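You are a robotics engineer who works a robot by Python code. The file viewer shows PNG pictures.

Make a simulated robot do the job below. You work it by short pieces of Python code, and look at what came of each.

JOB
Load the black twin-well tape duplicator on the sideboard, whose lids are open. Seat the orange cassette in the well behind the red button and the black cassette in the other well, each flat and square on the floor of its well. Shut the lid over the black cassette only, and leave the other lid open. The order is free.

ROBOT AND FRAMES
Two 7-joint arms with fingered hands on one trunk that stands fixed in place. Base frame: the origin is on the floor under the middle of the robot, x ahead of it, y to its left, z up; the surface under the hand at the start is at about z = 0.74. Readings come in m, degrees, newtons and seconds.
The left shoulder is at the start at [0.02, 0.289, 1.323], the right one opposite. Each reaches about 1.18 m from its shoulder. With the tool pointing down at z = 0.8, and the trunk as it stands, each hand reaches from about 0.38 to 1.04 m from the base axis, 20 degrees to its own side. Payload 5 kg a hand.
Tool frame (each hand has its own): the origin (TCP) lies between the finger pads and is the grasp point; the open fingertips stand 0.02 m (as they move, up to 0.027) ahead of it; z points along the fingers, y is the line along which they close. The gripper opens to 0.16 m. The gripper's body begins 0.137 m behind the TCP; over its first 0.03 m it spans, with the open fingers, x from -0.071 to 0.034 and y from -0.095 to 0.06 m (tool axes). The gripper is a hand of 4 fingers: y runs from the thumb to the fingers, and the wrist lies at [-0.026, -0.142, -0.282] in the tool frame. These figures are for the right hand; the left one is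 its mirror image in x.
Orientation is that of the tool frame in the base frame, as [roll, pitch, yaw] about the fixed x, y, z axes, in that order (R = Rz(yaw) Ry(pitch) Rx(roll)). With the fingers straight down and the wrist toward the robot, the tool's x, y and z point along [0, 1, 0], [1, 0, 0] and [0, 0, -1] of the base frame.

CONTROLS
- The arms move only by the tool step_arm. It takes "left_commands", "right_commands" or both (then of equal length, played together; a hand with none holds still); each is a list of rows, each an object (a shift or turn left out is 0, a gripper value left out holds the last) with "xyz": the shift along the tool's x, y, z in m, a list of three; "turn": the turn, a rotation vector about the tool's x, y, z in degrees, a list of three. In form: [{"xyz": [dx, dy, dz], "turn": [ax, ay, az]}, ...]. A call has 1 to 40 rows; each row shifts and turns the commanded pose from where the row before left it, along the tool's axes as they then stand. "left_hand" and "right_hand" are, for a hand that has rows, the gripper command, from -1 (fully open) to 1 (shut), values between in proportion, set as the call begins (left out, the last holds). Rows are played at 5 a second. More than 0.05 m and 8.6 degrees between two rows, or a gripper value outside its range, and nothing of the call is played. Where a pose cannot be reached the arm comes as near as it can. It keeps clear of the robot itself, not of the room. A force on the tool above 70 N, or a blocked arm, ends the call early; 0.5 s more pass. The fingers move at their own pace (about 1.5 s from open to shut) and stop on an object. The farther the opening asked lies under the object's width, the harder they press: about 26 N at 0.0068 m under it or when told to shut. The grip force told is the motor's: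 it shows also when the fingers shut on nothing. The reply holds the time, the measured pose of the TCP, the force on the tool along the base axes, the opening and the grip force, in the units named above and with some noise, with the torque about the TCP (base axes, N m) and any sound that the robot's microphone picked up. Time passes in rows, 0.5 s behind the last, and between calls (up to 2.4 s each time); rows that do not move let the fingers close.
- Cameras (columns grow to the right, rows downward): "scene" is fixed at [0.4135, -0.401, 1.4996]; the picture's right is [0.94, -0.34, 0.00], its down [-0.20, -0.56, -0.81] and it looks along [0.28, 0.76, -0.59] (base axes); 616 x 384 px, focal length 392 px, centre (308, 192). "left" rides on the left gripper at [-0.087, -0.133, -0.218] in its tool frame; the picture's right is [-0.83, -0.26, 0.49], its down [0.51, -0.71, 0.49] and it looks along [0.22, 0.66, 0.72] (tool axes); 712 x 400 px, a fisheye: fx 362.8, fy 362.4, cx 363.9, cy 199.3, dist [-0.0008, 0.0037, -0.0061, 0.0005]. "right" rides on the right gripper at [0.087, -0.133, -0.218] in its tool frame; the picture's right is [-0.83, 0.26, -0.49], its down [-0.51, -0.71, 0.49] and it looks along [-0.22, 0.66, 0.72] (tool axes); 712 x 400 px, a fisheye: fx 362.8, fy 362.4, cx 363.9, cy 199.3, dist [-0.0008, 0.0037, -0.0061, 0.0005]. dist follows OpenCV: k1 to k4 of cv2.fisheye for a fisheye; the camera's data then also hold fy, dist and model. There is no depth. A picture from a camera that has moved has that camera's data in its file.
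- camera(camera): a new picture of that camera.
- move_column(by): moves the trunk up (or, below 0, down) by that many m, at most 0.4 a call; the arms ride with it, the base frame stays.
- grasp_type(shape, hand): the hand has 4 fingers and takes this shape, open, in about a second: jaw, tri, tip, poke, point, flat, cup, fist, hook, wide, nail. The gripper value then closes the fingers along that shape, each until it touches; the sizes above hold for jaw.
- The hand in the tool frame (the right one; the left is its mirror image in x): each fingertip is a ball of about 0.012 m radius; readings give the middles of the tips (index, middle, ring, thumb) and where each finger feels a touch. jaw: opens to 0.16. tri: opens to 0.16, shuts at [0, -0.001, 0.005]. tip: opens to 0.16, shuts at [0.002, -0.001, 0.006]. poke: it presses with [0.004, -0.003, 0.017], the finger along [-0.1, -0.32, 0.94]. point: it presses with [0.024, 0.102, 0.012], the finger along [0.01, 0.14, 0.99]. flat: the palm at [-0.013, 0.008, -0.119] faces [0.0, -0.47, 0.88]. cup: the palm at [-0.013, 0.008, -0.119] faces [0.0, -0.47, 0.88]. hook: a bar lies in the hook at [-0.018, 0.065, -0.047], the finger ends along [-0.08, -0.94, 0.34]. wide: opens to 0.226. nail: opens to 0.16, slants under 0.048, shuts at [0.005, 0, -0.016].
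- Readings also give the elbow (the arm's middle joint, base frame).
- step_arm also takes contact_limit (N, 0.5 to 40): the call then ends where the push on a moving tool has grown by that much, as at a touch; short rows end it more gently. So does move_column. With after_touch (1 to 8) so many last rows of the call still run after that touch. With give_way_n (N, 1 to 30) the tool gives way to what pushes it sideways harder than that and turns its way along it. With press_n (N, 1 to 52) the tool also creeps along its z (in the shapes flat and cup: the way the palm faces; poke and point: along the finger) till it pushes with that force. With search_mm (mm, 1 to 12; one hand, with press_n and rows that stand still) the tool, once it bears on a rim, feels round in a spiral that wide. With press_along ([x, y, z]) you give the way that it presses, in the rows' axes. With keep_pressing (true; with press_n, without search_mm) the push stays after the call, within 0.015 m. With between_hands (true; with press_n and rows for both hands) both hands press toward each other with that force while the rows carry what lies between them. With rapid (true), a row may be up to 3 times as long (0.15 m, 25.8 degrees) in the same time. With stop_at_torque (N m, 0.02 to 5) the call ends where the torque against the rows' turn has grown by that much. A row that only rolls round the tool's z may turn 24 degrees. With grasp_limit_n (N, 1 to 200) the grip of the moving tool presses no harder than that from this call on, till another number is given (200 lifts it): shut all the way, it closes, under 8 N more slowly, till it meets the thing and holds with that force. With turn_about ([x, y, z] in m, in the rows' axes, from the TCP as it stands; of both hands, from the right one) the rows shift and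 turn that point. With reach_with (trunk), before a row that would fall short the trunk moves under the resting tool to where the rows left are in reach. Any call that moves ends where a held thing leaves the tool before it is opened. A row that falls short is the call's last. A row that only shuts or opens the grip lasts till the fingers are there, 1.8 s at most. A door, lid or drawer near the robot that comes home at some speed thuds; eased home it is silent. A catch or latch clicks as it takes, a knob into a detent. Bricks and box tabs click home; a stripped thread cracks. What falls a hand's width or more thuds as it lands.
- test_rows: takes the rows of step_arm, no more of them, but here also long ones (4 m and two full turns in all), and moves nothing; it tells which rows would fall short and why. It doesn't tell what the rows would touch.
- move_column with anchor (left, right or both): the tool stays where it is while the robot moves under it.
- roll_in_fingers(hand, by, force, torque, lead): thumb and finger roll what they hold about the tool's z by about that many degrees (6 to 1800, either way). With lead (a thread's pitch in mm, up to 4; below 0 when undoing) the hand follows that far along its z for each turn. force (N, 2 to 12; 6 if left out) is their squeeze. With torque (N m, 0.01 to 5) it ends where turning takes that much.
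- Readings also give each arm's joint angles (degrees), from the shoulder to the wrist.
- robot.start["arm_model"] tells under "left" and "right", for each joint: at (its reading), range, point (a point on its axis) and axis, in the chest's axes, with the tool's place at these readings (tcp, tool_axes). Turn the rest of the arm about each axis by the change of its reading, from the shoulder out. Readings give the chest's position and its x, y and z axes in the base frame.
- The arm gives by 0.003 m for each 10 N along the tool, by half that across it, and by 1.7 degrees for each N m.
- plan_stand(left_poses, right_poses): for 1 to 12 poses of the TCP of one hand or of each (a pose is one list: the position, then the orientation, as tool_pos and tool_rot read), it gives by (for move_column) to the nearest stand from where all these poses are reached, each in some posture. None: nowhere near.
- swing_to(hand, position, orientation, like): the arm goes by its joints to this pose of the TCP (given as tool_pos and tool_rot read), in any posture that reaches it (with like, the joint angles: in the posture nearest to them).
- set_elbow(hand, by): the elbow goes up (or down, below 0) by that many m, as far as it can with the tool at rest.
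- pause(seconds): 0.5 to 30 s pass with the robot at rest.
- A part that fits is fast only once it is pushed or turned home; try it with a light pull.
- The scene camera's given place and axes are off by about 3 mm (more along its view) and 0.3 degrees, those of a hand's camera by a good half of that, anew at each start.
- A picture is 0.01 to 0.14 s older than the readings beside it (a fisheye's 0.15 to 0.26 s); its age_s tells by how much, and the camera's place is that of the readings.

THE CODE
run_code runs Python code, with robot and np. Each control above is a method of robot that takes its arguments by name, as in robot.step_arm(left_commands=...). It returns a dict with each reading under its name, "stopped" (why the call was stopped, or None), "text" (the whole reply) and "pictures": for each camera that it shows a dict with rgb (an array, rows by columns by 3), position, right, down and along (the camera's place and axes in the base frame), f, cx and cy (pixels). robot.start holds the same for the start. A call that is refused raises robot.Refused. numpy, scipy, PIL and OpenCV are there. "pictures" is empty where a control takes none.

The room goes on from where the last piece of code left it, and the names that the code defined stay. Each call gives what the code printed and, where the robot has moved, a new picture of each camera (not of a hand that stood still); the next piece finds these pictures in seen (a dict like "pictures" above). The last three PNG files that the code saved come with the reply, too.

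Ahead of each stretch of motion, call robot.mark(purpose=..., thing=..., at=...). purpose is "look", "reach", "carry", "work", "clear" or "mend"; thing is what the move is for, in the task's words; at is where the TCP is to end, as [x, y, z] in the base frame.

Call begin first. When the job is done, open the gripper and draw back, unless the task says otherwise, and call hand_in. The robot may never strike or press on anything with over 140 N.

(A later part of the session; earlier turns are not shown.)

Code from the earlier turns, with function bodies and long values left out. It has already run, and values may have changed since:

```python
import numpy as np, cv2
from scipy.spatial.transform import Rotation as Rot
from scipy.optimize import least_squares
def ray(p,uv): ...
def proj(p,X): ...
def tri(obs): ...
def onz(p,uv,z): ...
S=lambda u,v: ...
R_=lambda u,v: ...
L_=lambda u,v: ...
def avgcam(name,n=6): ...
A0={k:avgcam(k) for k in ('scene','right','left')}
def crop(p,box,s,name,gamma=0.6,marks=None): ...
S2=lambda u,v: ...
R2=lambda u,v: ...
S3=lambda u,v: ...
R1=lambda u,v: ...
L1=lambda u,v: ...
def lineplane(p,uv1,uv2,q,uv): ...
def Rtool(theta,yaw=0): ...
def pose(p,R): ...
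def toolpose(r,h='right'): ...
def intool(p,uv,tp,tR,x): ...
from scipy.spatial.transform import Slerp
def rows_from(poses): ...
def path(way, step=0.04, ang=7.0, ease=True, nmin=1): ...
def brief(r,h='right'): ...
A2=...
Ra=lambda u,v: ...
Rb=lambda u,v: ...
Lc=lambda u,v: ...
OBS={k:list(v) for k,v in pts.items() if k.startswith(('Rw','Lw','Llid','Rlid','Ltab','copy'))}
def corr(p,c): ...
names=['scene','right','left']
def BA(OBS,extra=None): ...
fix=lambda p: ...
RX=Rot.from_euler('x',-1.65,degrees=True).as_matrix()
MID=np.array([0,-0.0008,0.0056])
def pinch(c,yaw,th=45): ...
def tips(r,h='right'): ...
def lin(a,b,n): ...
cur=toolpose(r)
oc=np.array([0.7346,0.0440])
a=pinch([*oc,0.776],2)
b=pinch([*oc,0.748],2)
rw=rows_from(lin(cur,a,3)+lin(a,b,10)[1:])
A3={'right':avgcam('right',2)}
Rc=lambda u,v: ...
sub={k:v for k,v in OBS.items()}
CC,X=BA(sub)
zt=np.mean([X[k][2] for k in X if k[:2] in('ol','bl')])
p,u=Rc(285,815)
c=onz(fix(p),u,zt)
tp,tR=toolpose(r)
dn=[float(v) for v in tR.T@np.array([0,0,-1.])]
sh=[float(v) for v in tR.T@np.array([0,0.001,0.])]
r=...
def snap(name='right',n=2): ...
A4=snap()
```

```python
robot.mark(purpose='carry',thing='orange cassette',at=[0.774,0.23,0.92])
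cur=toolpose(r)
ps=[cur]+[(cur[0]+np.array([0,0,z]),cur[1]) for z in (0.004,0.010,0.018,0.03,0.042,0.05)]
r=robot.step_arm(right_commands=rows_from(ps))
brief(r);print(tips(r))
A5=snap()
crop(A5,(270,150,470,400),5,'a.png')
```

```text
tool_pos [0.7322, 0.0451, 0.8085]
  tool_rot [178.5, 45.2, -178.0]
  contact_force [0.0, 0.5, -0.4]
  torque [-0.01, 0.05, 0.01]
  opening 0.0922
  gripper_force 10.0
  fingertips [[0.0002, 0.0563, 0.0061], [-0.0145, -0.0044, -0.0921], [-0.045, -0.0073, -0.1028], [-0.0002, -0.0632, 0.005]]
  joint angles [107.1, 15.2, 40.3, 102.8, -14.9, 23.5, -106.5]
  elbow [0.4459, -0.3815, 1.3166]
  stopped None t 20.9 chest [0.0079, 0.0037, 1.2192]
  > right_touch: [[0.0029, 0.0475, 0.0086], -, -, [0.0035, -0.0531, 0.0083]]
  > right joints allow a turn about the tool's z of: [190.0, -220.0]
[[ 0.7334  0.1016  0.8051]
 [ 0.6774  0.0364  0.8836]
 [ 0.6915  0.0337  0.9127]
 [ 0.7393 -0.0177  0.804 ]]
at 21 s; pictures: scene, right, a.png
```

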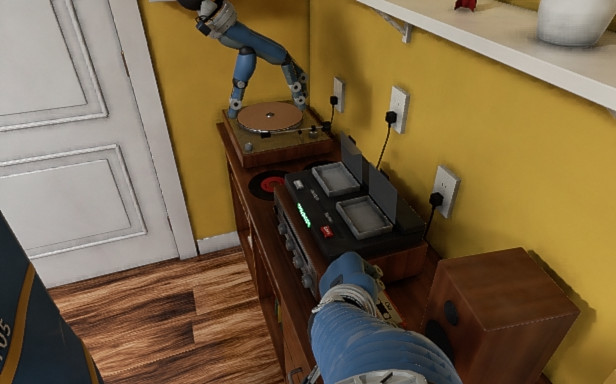

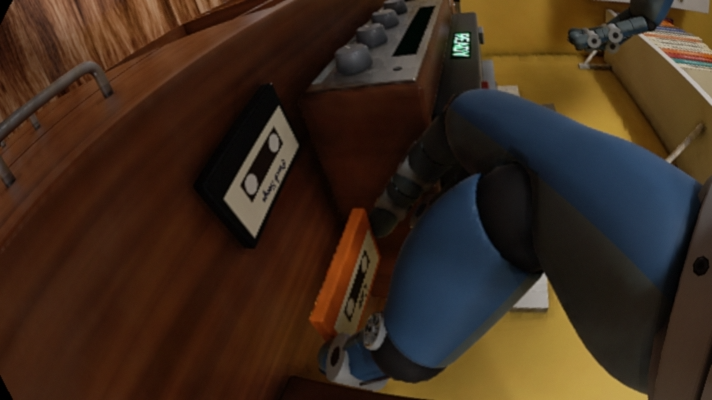

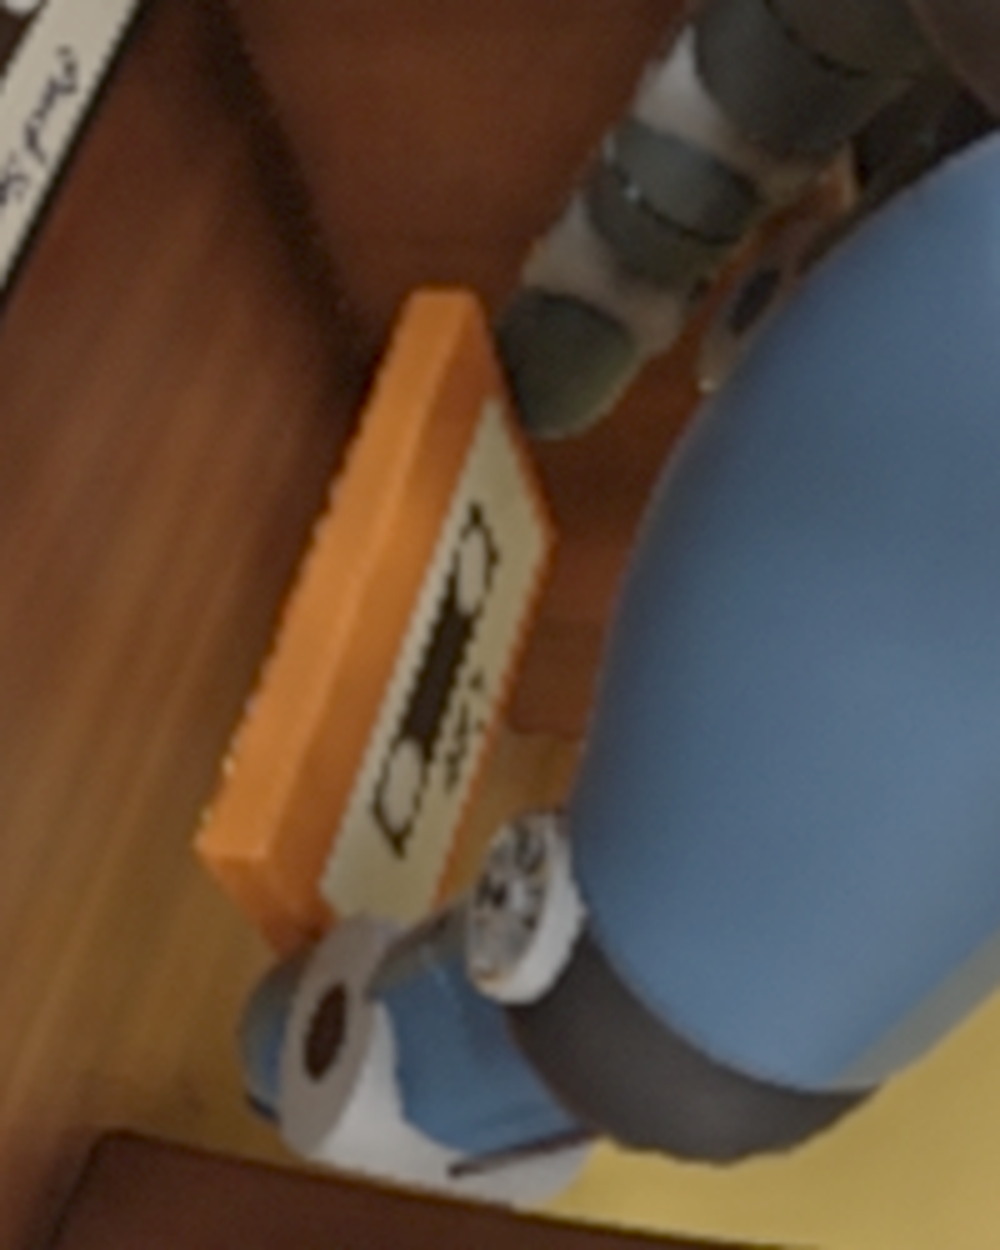

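```python
for w in 'RL':
    Wc=np.mean([X[w+'w_'+k] for k in('fl','bl','br','fr')],0);print(w,Wc,[X[w+'w_'+k] for k in('fl','bl','br','fr')])
MOD={'fl':[-.0122,.0443,0],'bl':[.028,.0443,0],'br':[.028,-.0443,0],'fr':[-.0122,-.0443,0],'hl':[.002,.0193,0],'hr':[.002,-.0193,0],'cfl':[-.031,.049,-.001],'cfr':[-.031,-.049,-.001]}
def pnp(obs,c0,yaw0,prior=None):
    def res(x):
        R=Rot.from_euler('xyz',x[3:],degrees=True).as_matrix()
        o=[proj(fix(p),x[:3]+R@np.array(MOD[k]))-uv for k,(p,uv) in obs]
        if prior: o.append(x[3:5]/prior)
        return np.concatenate(o)
    s=least_squares(res,np.r_[c0,0,0,yaw0],x_scale=[.001]*3+[1]*3);return s.x,np.round(s.fun,1)
Q=lambda p,box,s:(lambda u,v:(p,np.array([box[0]+u/s,box[1]+v/s])))
q=Q(A3['right'],(270,150),5)
print('before',pnp([('fl',q(507,366)),('bl',q(558,517)),('fr',q(342,852)),('hl',q(491,541)),('hr',q(419,750))],[.736,.046,.753],2))
q=Q(A5,(270,150),5)
x,e=pnp([('fl',q(493,398)),('bl',q(548,541)),('fr',q(319,888)),('hl',q(477,574)),('hr',q(402,786))],[.736,.044,.80],2);print('held',x,e)
tp,tR=toolpose(r)
cas_t=(tR.T@(x[:3]-tp),tR.T@Rot.from_euler('xyz',x[3:],degrees=True).as_matrix());print(cas_t[0],tips(r)[[0,3]].mean(0))
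```

```text
R [0.7785 0.2297 0.91  ] [array([0.7354, 0.2904, 0.91  ]), array([0.8231, 0.2913, 0.9085]), array([0.8211, 0.168 , 0.9116]), array([0.7345, 0.1691, 0.9101])]
L [0.7778 0.3984 0.9108] [array([0.7343, 0.4585, 0.9112]), array([0.822 , 0.4604, 0.9097]), array([0.8215, 0.3375, 0.9105]), array([0.7337, 0.3372, 0.9117])]
before (array([0.7375, 0.0466, 0.753 , 0.6787, 0.2288, 2.2752]), array([ 0.2, -0.1,  0.1,  0. , -0.1,  0.1, -0.5,  0.2,  0.3, -0.2]))
held [ 0.7421  0.0442  0.7999  2.0983 -0.4988  3.5713] [ 0.2  0.   0.2  0.2  0.1  0.4 -0.6 -0.   0.1 -0.6]
[-0.0009 -0.0016  0.013 ] [0.7363 0.0419 0.8045]
at 21 s; pictures: none, as the robot has not moved
```

```python
cur=toolpose(r)
Rc0=Rot.from_euler('xyz',[1.2,0,3.0],degrees=True).as_matrix()
c0=tips(r)[[0,3]].mean(0)+[0.001,0,-0.004]
G=(cur[1].T@(c0-cur[0]),cur[1].T@Rc0)   # cassette top centre in the tool frame
def place(c,G,yaw=0):
    R=Rot.from_euler('z',yaw,degrees=True).as_matrix()@G[1].T
    return (np.array(c,float)-R@G[0],R)
way=[cur,place([.735,.044,.90],G,2),place([.742,.075,.952],G,1),place([.762,.18,.958],G),place([.774,.2295,.945],G)]
rw=path(way,step=0.03)
t=robot.test_rows(right_commands=rw)['text'];print(len(rw),t)
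if t.startswith('every'):
    robot.mark(purpose='carry',thing='orange cassette',at=[float(v) for v in place([.7785,.2295,.92],G)[0]])
    r=robot.step_arm(right_commands=rw)
    brief(r);print(tips(r))
    A6={k:snap(k,3) for k in names}
    crop(A6['scene'],(290,140,450,280),7,'a.png')
    crop(A6['right'],(220,130,470,400),4,'b.png')
    crop(A6['left'],(490,10,712,200),5,'c.png')
```

```text
13 every row is in reach
right fingertips at the last pose, as now bent (base frame): [[0.772, 0.289, 0.948], [0.713, 0.229, 1.028], [0.727, 0.226, 1.057], [0.772, 0.17, 0.949]]
  tool_pos [0.767, 0.2337, 0.9518]
  tool_rot [-179.5, 45.4, -179.8]
  contact_force [1.0, 0.1, 0.1]
  torque [-0.03, 0.07, 0.02]
  opening 0.0915
  gripper_force 9.9
  fingertips [[-0.0005, 0.0549, 0.0053], [-0.0145, -0.0044, -0.0921], [-0.045, -0.0073, -0.1028], [-0.0018, -0.0631, 0.0047]]
  joint angles [124.1, -12.4, 38.1, 86.5, 12.6, 13.6, -100.0]
  elbow [0.3937, -0.1724, 1.434]
  stopped None t 24.1 chest [0.0079, 0.0054, 1.2193]
  > right_touch: [[0.0033, 0.0474, 0.0088], -, -, [0.0017, -0.0532, 0.0088]]
  > right joints allow a turn about the tool's z of: [140.0, -80.0]
[[0.7713 0.2886 0.9481]
 [0.7116 0.2299 1.0268]
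 [0.7254 0.2272 1.0561]
 [0.7714 0.1706 0.9502]]
at 24 s; pictures: scene, right, a.png, b.png, c.png
```

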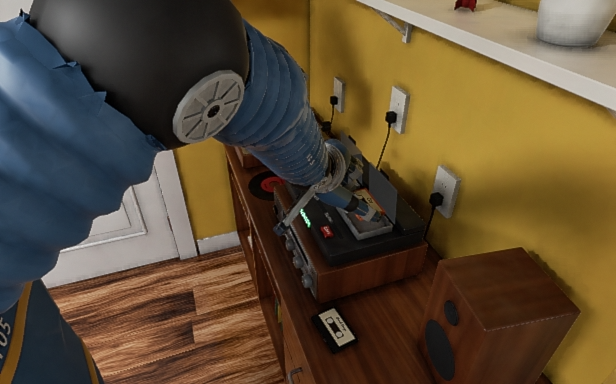

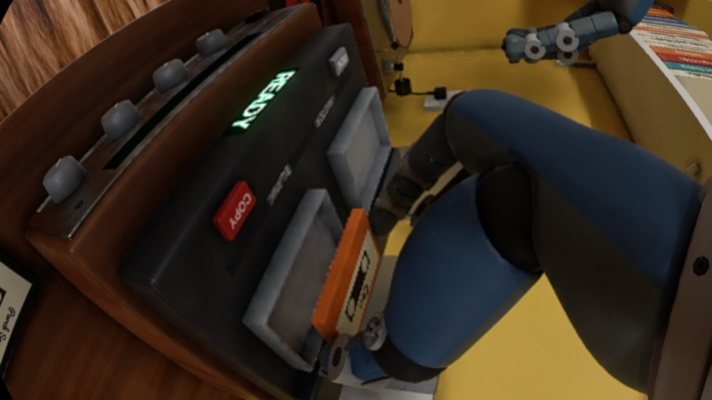

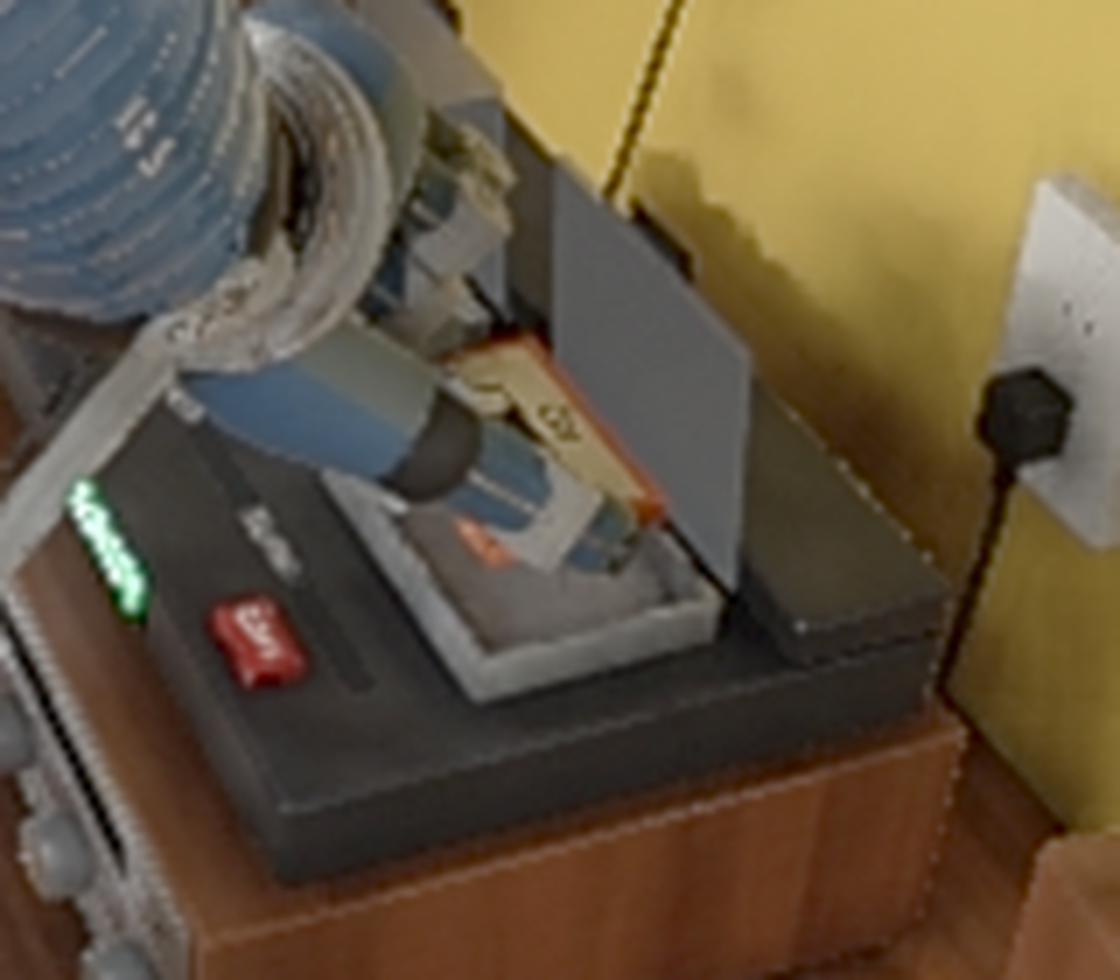

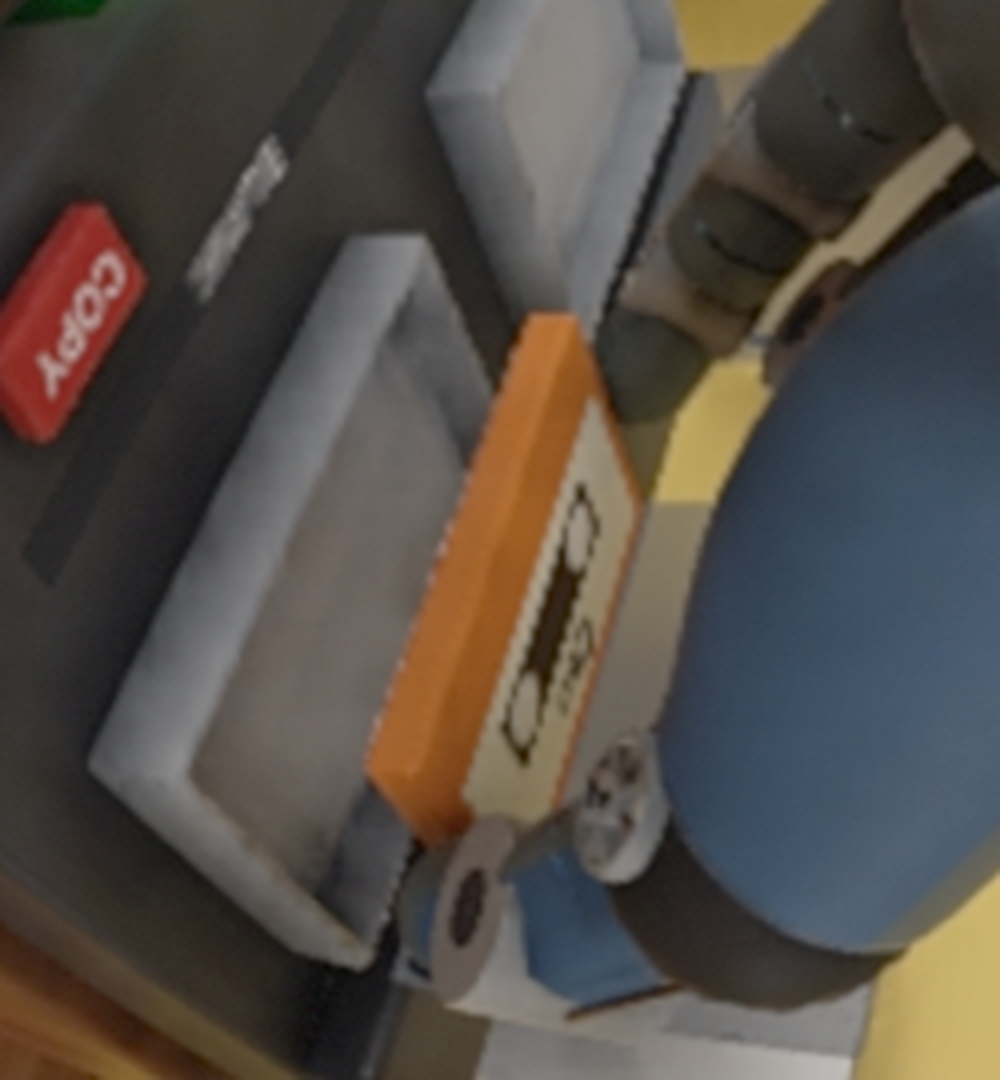

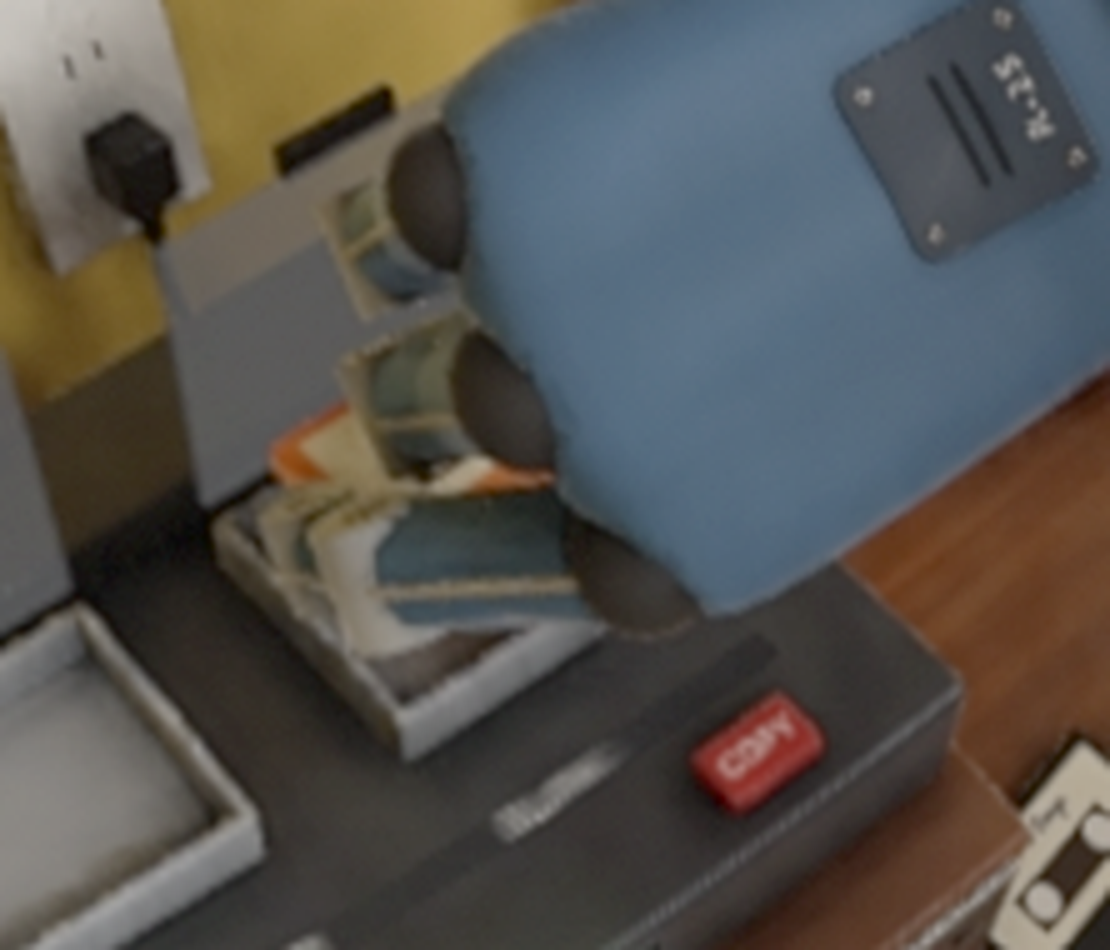

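```python
qs=Q(A6['scene'],(290,140),7);qr=Q(A6['right'],(220,130),4);ql=Q(A6['left'],(490,10),5)
MOD.update({'cbl':[.031,.049,-.001],'cbr':[.031,-.049,-.001]})
x,e=pnp([('fl',qr(595,400)),('bl',qr(634,513)),('fr',qr(464,800)),('hl',qr(581,540)),('hr',qr(526,716)),('bl',qs(518,342)),('br',qs(655,502)),('cbl',ql(270,447))],[.772,.23,.945],0);print(x,e)
for k,v in {'Rw_fl':qr(424,234),'Rw_fr':qr(165,785),'Rw_br':qr(372,968),'Rw_fr_bot':qr(88,765),'Rw_fl_bot':qr(345,238),'Lw_fr':qr(485,95)}.items():
    p,uv=v;print(k,X[k],(proj(fix(p),X[k])-[220,130])*4,(uv-[220,130])*4,onz(fix(p),uv,X[k][2]))
def box(c,yaw,hx,hy,R=None):
    R=Rot.from_euler('z',yaw,degrees=True).as_matrix() if R is None else R
    cs=[np.array(c)+R@np.array([a*hx,b*hy,0]) for a,b in((1,1),(1,-1),(-1,-1),(-1,1),(1,1))]
    return [cs[i]+(cs[i+1]-cs[i])*t for i in range(4) for t in np.linspace(0,1,6)]
Rm=Rot.from_euler('xyz',x[3:],degrees=True).as_matrix()
mk=[box([.7785,.2297,.910],0,.0435,.0612),box([.7785,.2297,.910],0,.0395,.0572),box(x[:3],0,.032,.050,Rm),box([.7778,.3984,.910],0,.0435,.0612)]
crop(fix(A6['right']),(220,70,470,400),4,'b.png',marks=mk)
crop(fix(A6['scene']),(290,140,450,280),7,'a.png',marks=mk)
crop(fix(A6['left']),(420,40,660,240),5,'c.png',marks=mk)
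```

```text
[ 0.7737  0.2295  0.9462 -0.6041  1.1365  0.1269] [ 0.4 -0.7  0.3  0.6 -0.2  0.7 -0.2  0.4 -0.1 -0.6  1.   0.4 -0.7 -1.2 -0.   0.9]
Rw_fl [0.7354 0.2904 0.91  ] [421.4104 241.9293] [424. 234.] [0.735  0.2923 0.91  ]
Rw_fr [0.7345 0.1691 0.9101] [170.4628 774.4852] [165. 785.] [0.7343 0.1671 0.9101]
Rw_br [0.8211 0.168  0.9116] [368.7396 967.5726] [372. 968.] [0.8226 0.1684 0.9116]
Rw_fr_bot [0.7367 0.1683 0.8917] [ 85.8224 762.6134] [ 88. 765.] [0.7375 0.1683 0.8917]
Rw_fl_bot [0.7347 0.2901 0.8941] [352.0295 239.4092] [345. 238.] [0.7325 0.2882 0.8941]
Lw_fr [0.7337 0.3372 0.9117] [497.2161  90.9686] [485.  95.] [0.7302 0.3315 0.9117]
at 24 s; pictures: b.png, a.png, c.png
```

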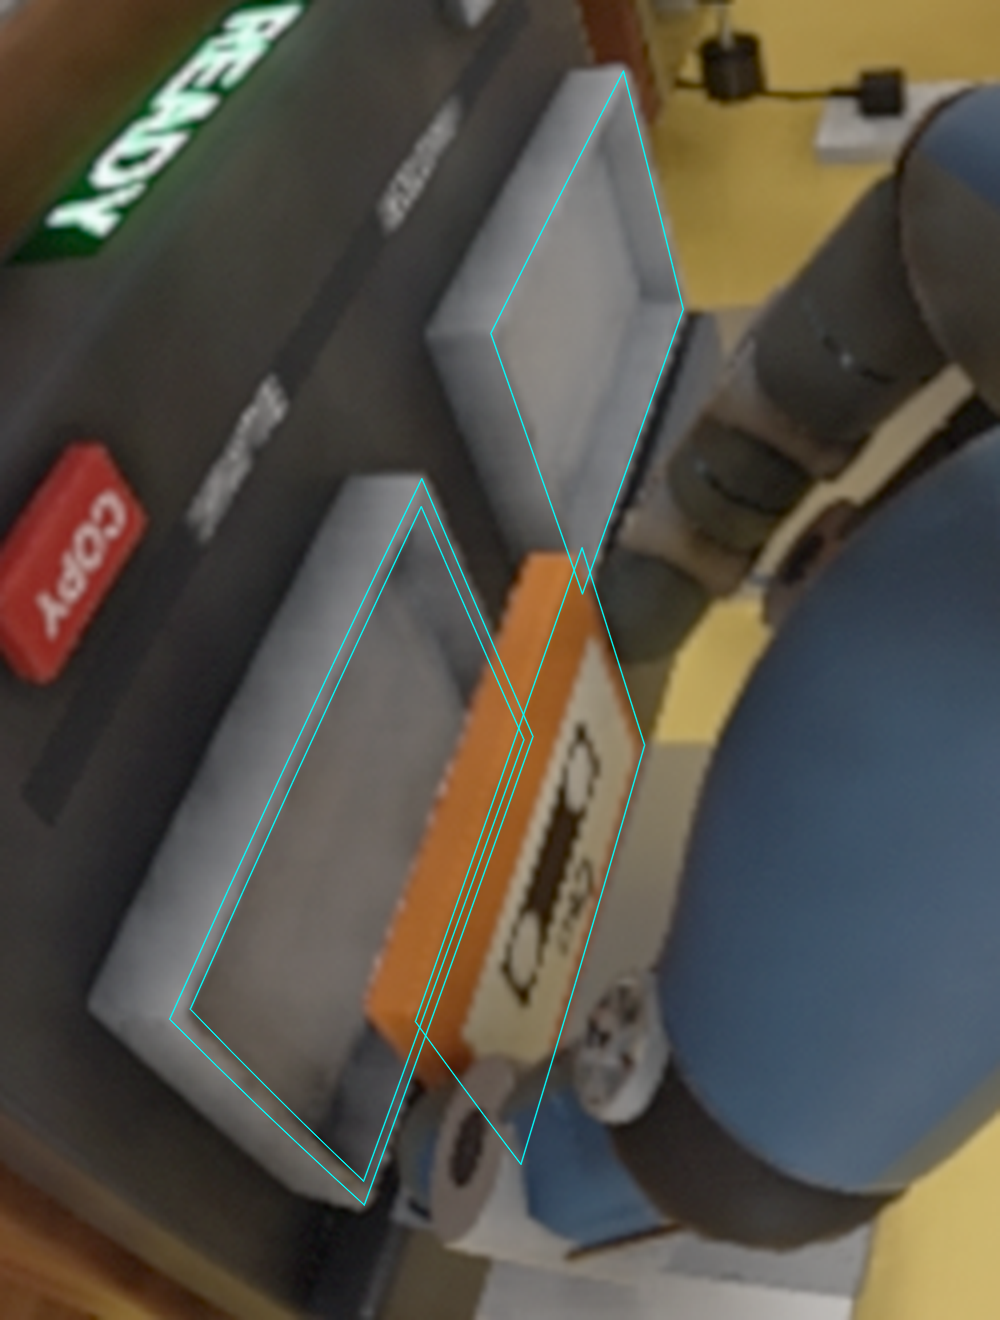

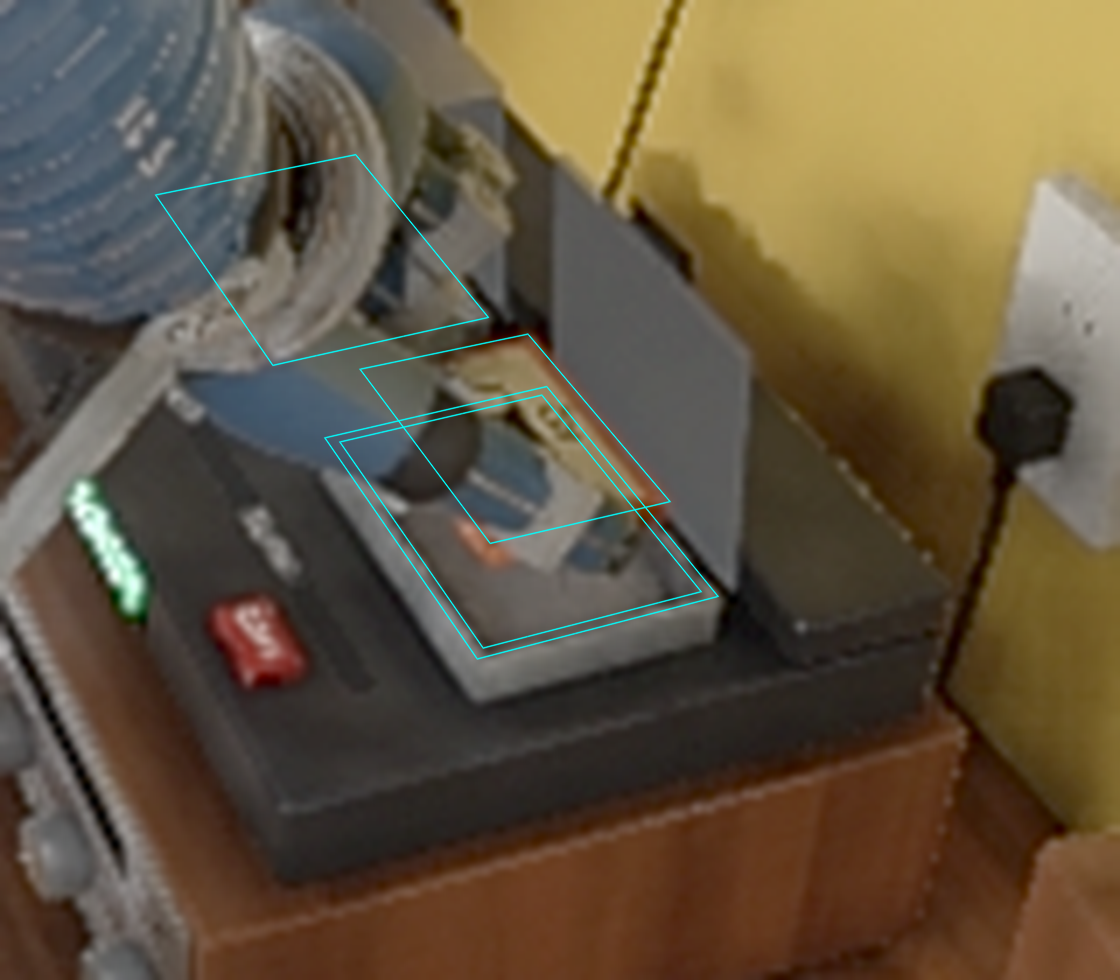

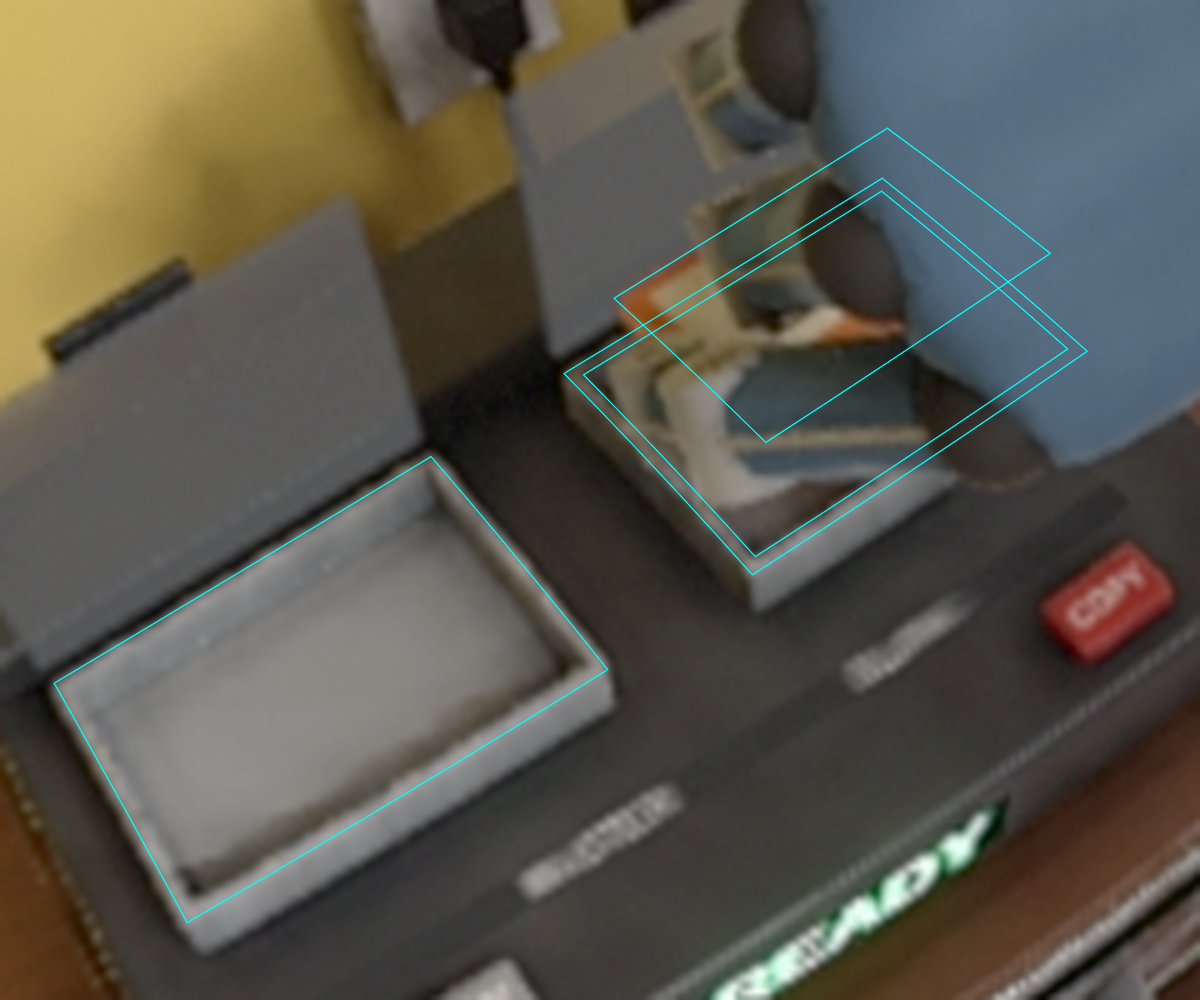

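```python
cur=toolpose(r)
a=(cur[0]+[.0045,0.0003,-.015],cur[1]);b=(cur[0]+[.0045,0.0003,-.034],cur[1])
rw=rows_from(lin(cur,a,3)+lin(a,b,8)[1:])
r=robot.step_arm(right_commands=rw,contact_limit=2)
brief(r);print(tips(r))
A7={k:snap(k,2) for k in names}
mk=[box([.7785,.2297,.910],0,.0395,.0572)]
crop(fix(A7['right']),(260,150,470,400),4,'b.png')
crop(fix(A7['scene']),(310,160,430,260),8,'a.png')
crop(fix(A7['left']),(510,40,680,190),6,'c.png')
```

```text
tool_pos [0.7731, 0.2341, 0.923]
  tool_rot [179.9, 45.4, 179.9]
  contact_force [1.9, 3.6, 0.3]
  torque [0.32, 0.05, 0.17]
  opening 0.0884
  gripper_force 10.0
  fingertips [[-0.0006, 0.0541, 0.0071], [-0.0145, -0.0044, -0.0921], [-0.045, -0.0073, -0.1028], [-0.0022, -0.06, 0.0045]]
  joint angles [120.2, -12.1, 38.2, 85.0, 10.2, 15.0, -100.2]
  elbow [0.4083, -0.1772, 1.4115]
  stopped stopped in row 11 (right hand): the force on the tool changed by as much as was asked; the commanded pose now lies on the row's line, as far along as the tool got t 27.0 chest [0.0081, 0.0054, 1.2192]
  > right_touch: [[0.0019, 0.0587, 0.0194], -, -, [0.0009, -0.0662, 0.0201]]
  > right joints allow a turn about the tool's z of: [130.0, -70.0]
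  > stopped in row 11 (right hand): the force on the tool changed by as much as was asked; the commanded pose now lies on the row's line, as far along as the tool got
[[0.7786 0.2882 0.9185]
 [0.7177 0.2296 0.998 ]
 [0.7315 0.2267 1.0272]
 [0.7778 0.1741 0.9213]]
at 27 s; pictures: scene, right, b.png, a.png, c.png
```

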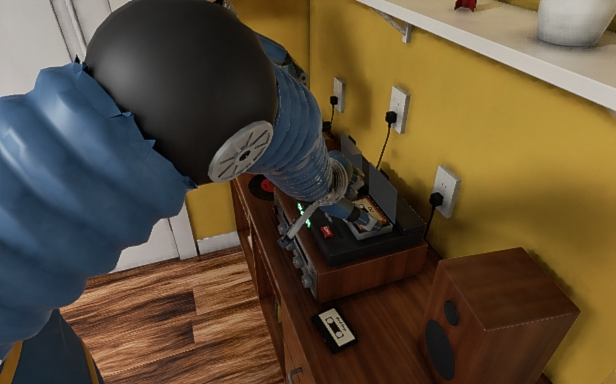

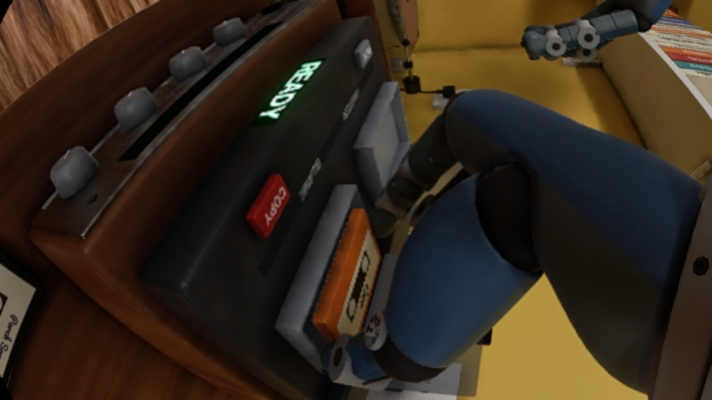

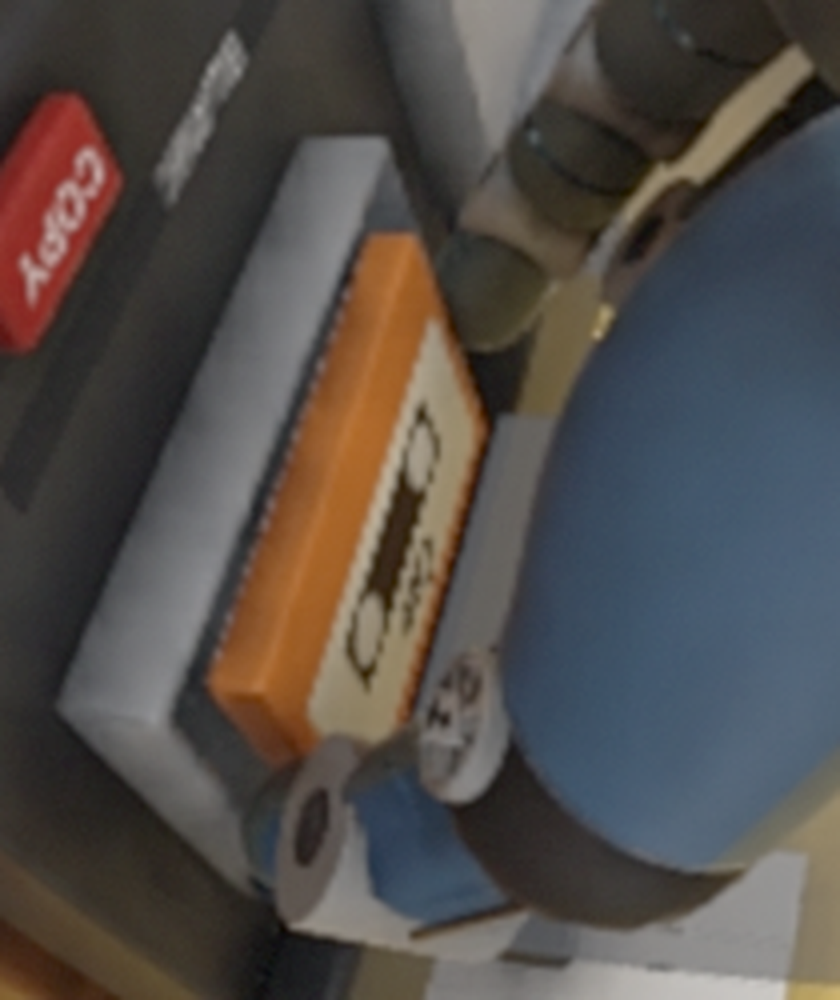

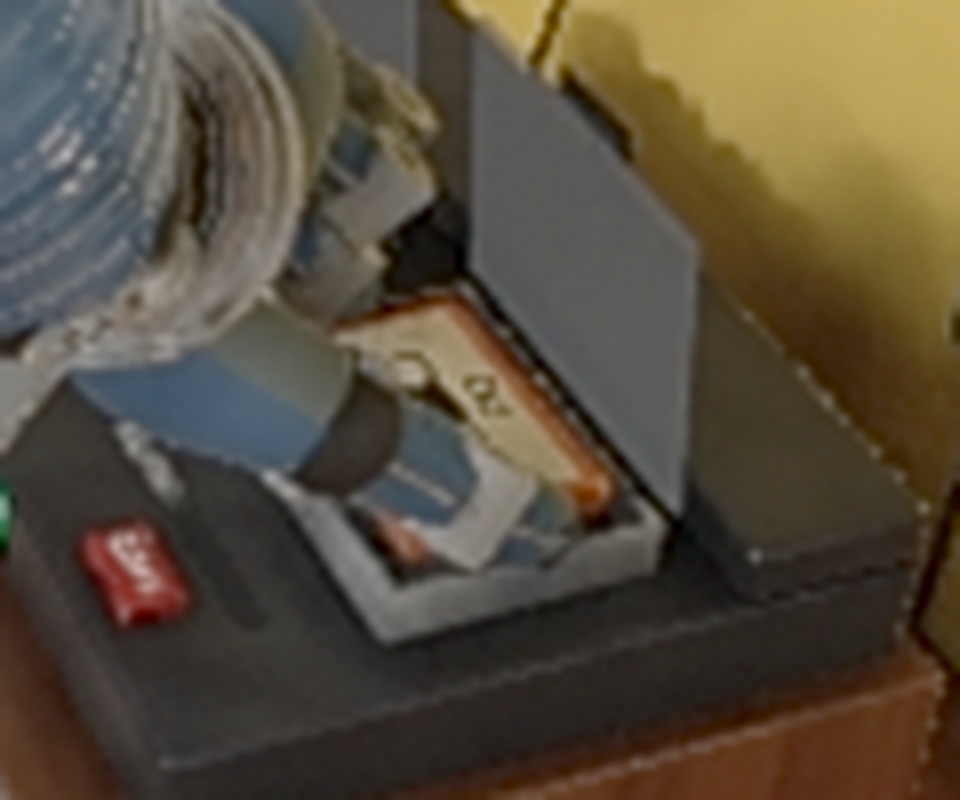

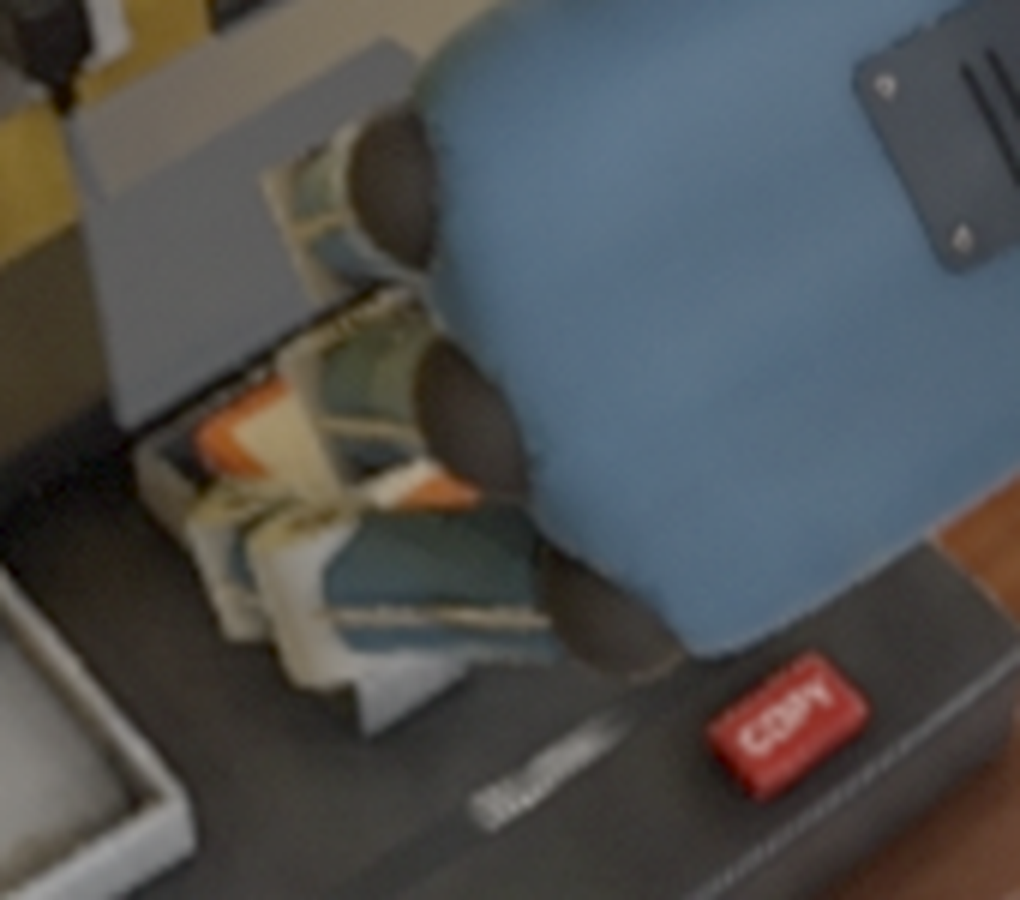

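```python
cur=toolpose(r)
robot.mark(purpose='clear',thing='orange cassette',at=[0.745,0.225,0.965])
up=[float(v) for v in cur[1].T@np.array([0,0,0.003])]
r=robot.step_arm(right_commands=[{'xyz':up}])
r=robot.step_arm(right_commands=[{},{}],right_hand=-0.40)
brief(r)
A8={k:snap(k,2) for k in names}
crop(fix(A8['right']),(260,150,470,400),4,'b.png')
crop(fix(A8['scene']),(310,160,430,260),8,'a.png')
```

```text
tool_pos [0.7719, 0.2341, 0.926]
  tool_rot [-179.7, 45.4, -179.6]
  contact_force [1.0, -0.9, 0.1]
  torque [-0.01, 0.02, 0.02]
  opening 0.1139
  gripper_force 0.2
  fingertips [[0.0005, 0.0686, 0.0072], [-0.0154, -0.0052, -0.0739], [-0.045, -0.0109, -0.0872], [0.0001, -0.0704, 0.0042]]
  joint angles [120.7, -12.1, 38.1, 85.1, 10.3, 14.5, -100.1]
  elbow [0.4089, -0.1727, 1.4115]
  stopped None t 29.1 chest [0.008, 0.0053, 1.2192]
  > left_mean force: [-0.02, -0.07, -0.06]
  > right_mean force: [0.53, 0.88, -0.29]
  > right joints allow a turn about the tool's z of: [130.0, -70.0]
at 29 s; pictures: scene, right, b.png, a.png
```

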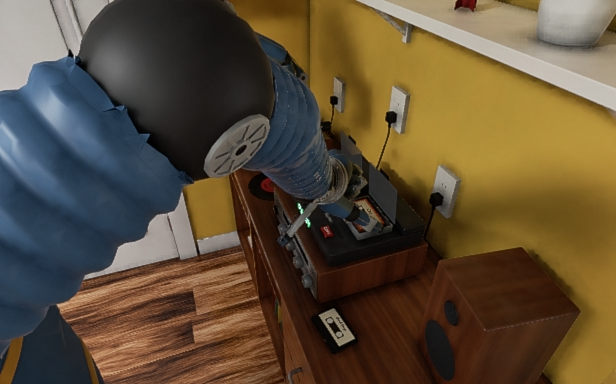

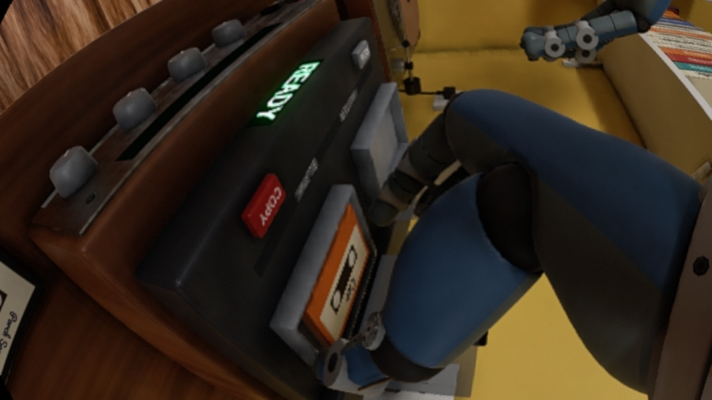

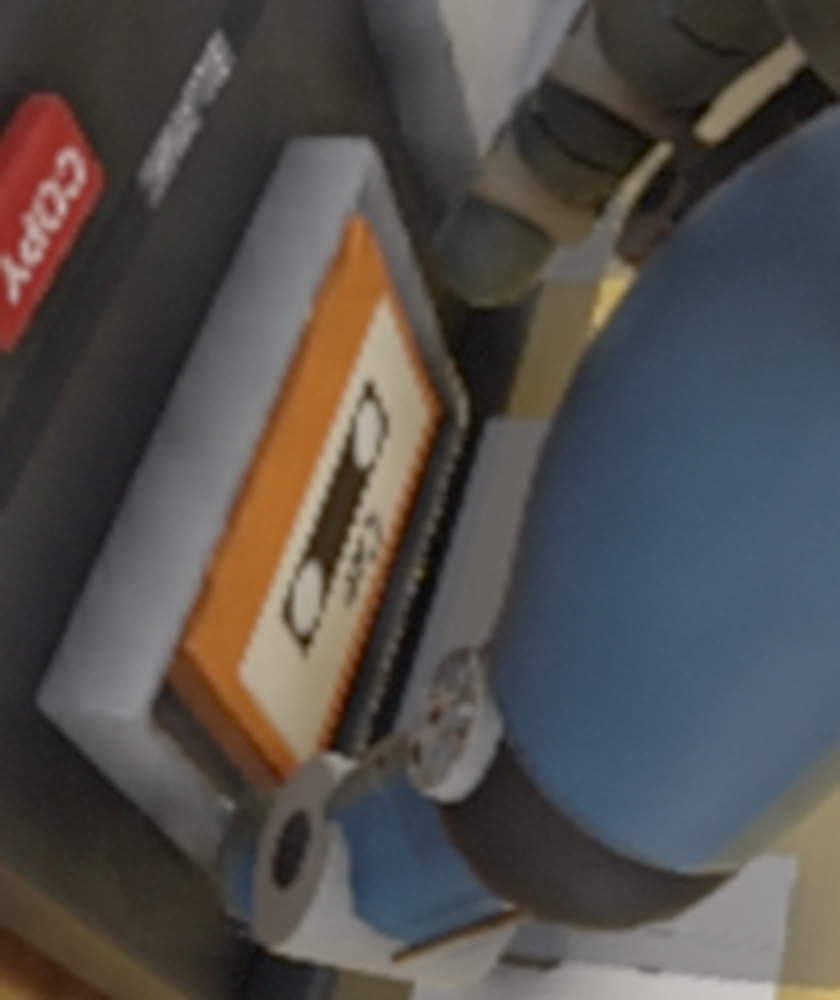

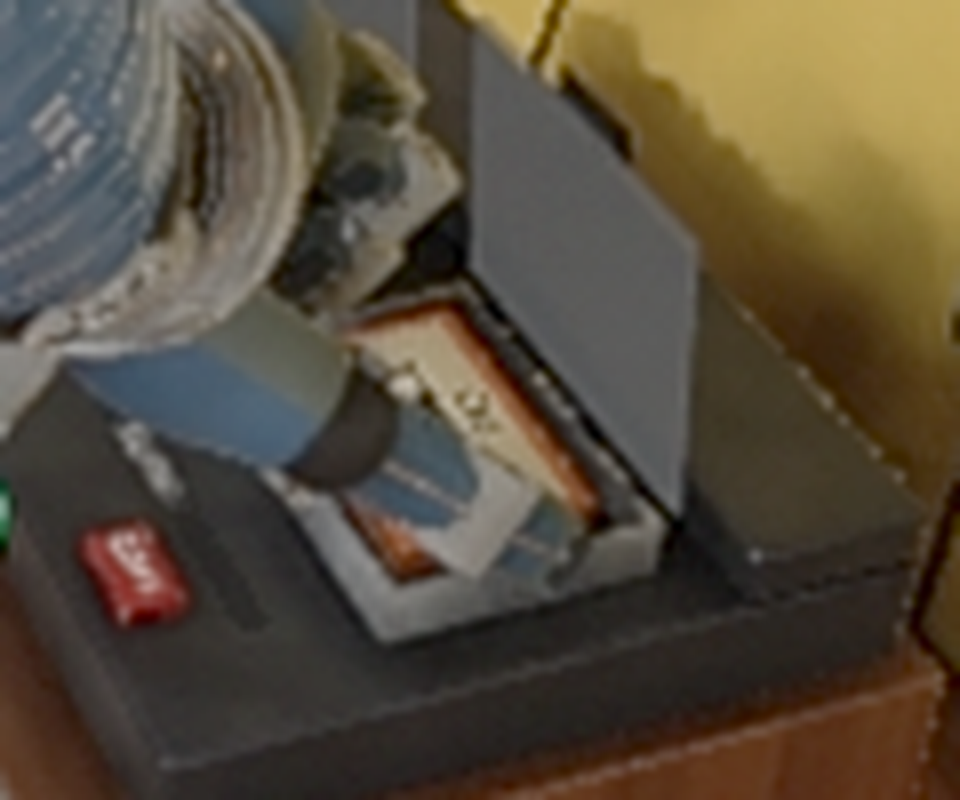

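```python
qr=Q(A8['right'],(260,150),4);qs=Q(A8['scene'],(310,160),8)
print(pnp([('fl',qr(386,294)),('bl',qr(429,412)),('fr',qr(238,673)),('hl',qr(369,437)),('hr',qr(304,601)),('bl',qs(440,307)),('hl',qs(404,385))],[.778,.23,.905],0))
xb,e=pnp([(k,o) for k,kk in (('fl','bl_fl'),('bl','bl_bl'),('br','bl_br'),('fr','bl_fr'),('hl','b_hl'),('hr','b_hr')) for o in OBS[kk]],[.637,.064,.753],7);print(xb,np.abs(e).max())
Rb_=Rot.from_euler('z',xb[5],degrees=True).as_matrix()
idx=xb[:3]+Rb_@[-.012,.0645,0];byaw=xb[5]+9.5
ax=np.array([-np.sin(np.radians(byaw)),np.cos(np.radians(byaw)),0]);bc=idx-ax*.067
print('index',idx,'centre',bc,'thumb in cassette frame',Rb_.T@(idx-ax*.134-xb[:3]),'to corner',np.linalg.norm(idx[:2]-X['ampb'][:2]))
circ=[np.array([idx[0]+.0125*np.cos(a),idx[1]+.0125*np.sin(a),.752]) for a in np.linspace(0,6.29,24)]
amp=[np.array(v) for v in ([.72,.1372,.750],[.68,.1372,.750],[.6275,.1372,.750],[.6275,.17,.750],[.6275,.20,.75])]
mk=[circ,amp,box(xb[:3],xb[5],.032,.05),[np.array([.6275,.1372,z]) for z in (.75,.78,.81,.848)]]
crop(fix(A2['right']),(205,40,465,260),4,'a.png',marks=mk)
crop(fix(A0['scene']),(290,265,420,365),8,'b.png',marks=mk)
TH=52
cur=toolpose(r)
way=[cur,pinch([.755,.222,.962],2,46),pinch([.675,.10,.945],10,49),pinch([.628,.050,.86],byaw,TH),pinch([bc[0]-.004,bc[1]-.004,.79],byaw,TH)]
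rw=path(way,step=0.035)
print(len(rw),robot.test_rows(right_commands=rw)['text'])
w2=way+[pinch([bc[0],bc[1],.754],byaw,TH),pinch([.63,.06,.94],byaw,TH),pinch([.72,.3,.96],10,TH),pinch([.778,.398,.95],9.5,TH),pinch([.778,.398,.92],9.5,TH),pinch([.778,.398,.92],0,TH)]
print(robot.test_rows(right_commands=rows_from(w2))['text'])
```

```text
(array([0.7826, 0.2375, 0.9039, 1.3566, 0.3446, 0.6582]), array([ 0.1,  0.8,  0.4,  0. , -0.3,  0.8, -0.4, -0.6,  0.6, -1.3,  0.3,  1.5, -0. , -0. ]))
[ 0.6364  0.0638  0.7537  0.9017 -0.5494  8.2745] 1.1
index [0.6152 0.1259 0.7537] centre [0.6357 0.0621 0.7537] thumb in cassette frame [ 0.0101 -0.0677  0.    ] to corner 0.01763914609773366
13 every row is in reach
right fingertips at the last pose, as now bent (base frame): [[0.611, 0.123, 0.789], [0.584, 0.035, 0.85], [0.594, 0.031, 0.881], [0.655, -0.008, 0.788]]
every row is in reach
right fingertips at the last pose, as now bent (base frame): [[0.778, 0.466, 0.92], [0.726, 0.391, 0.98], [0.734, 0.384, 1.012], [0.78, 0.328, 0.918]]
at 29 s; pictures: scene, a.png, b.png
```

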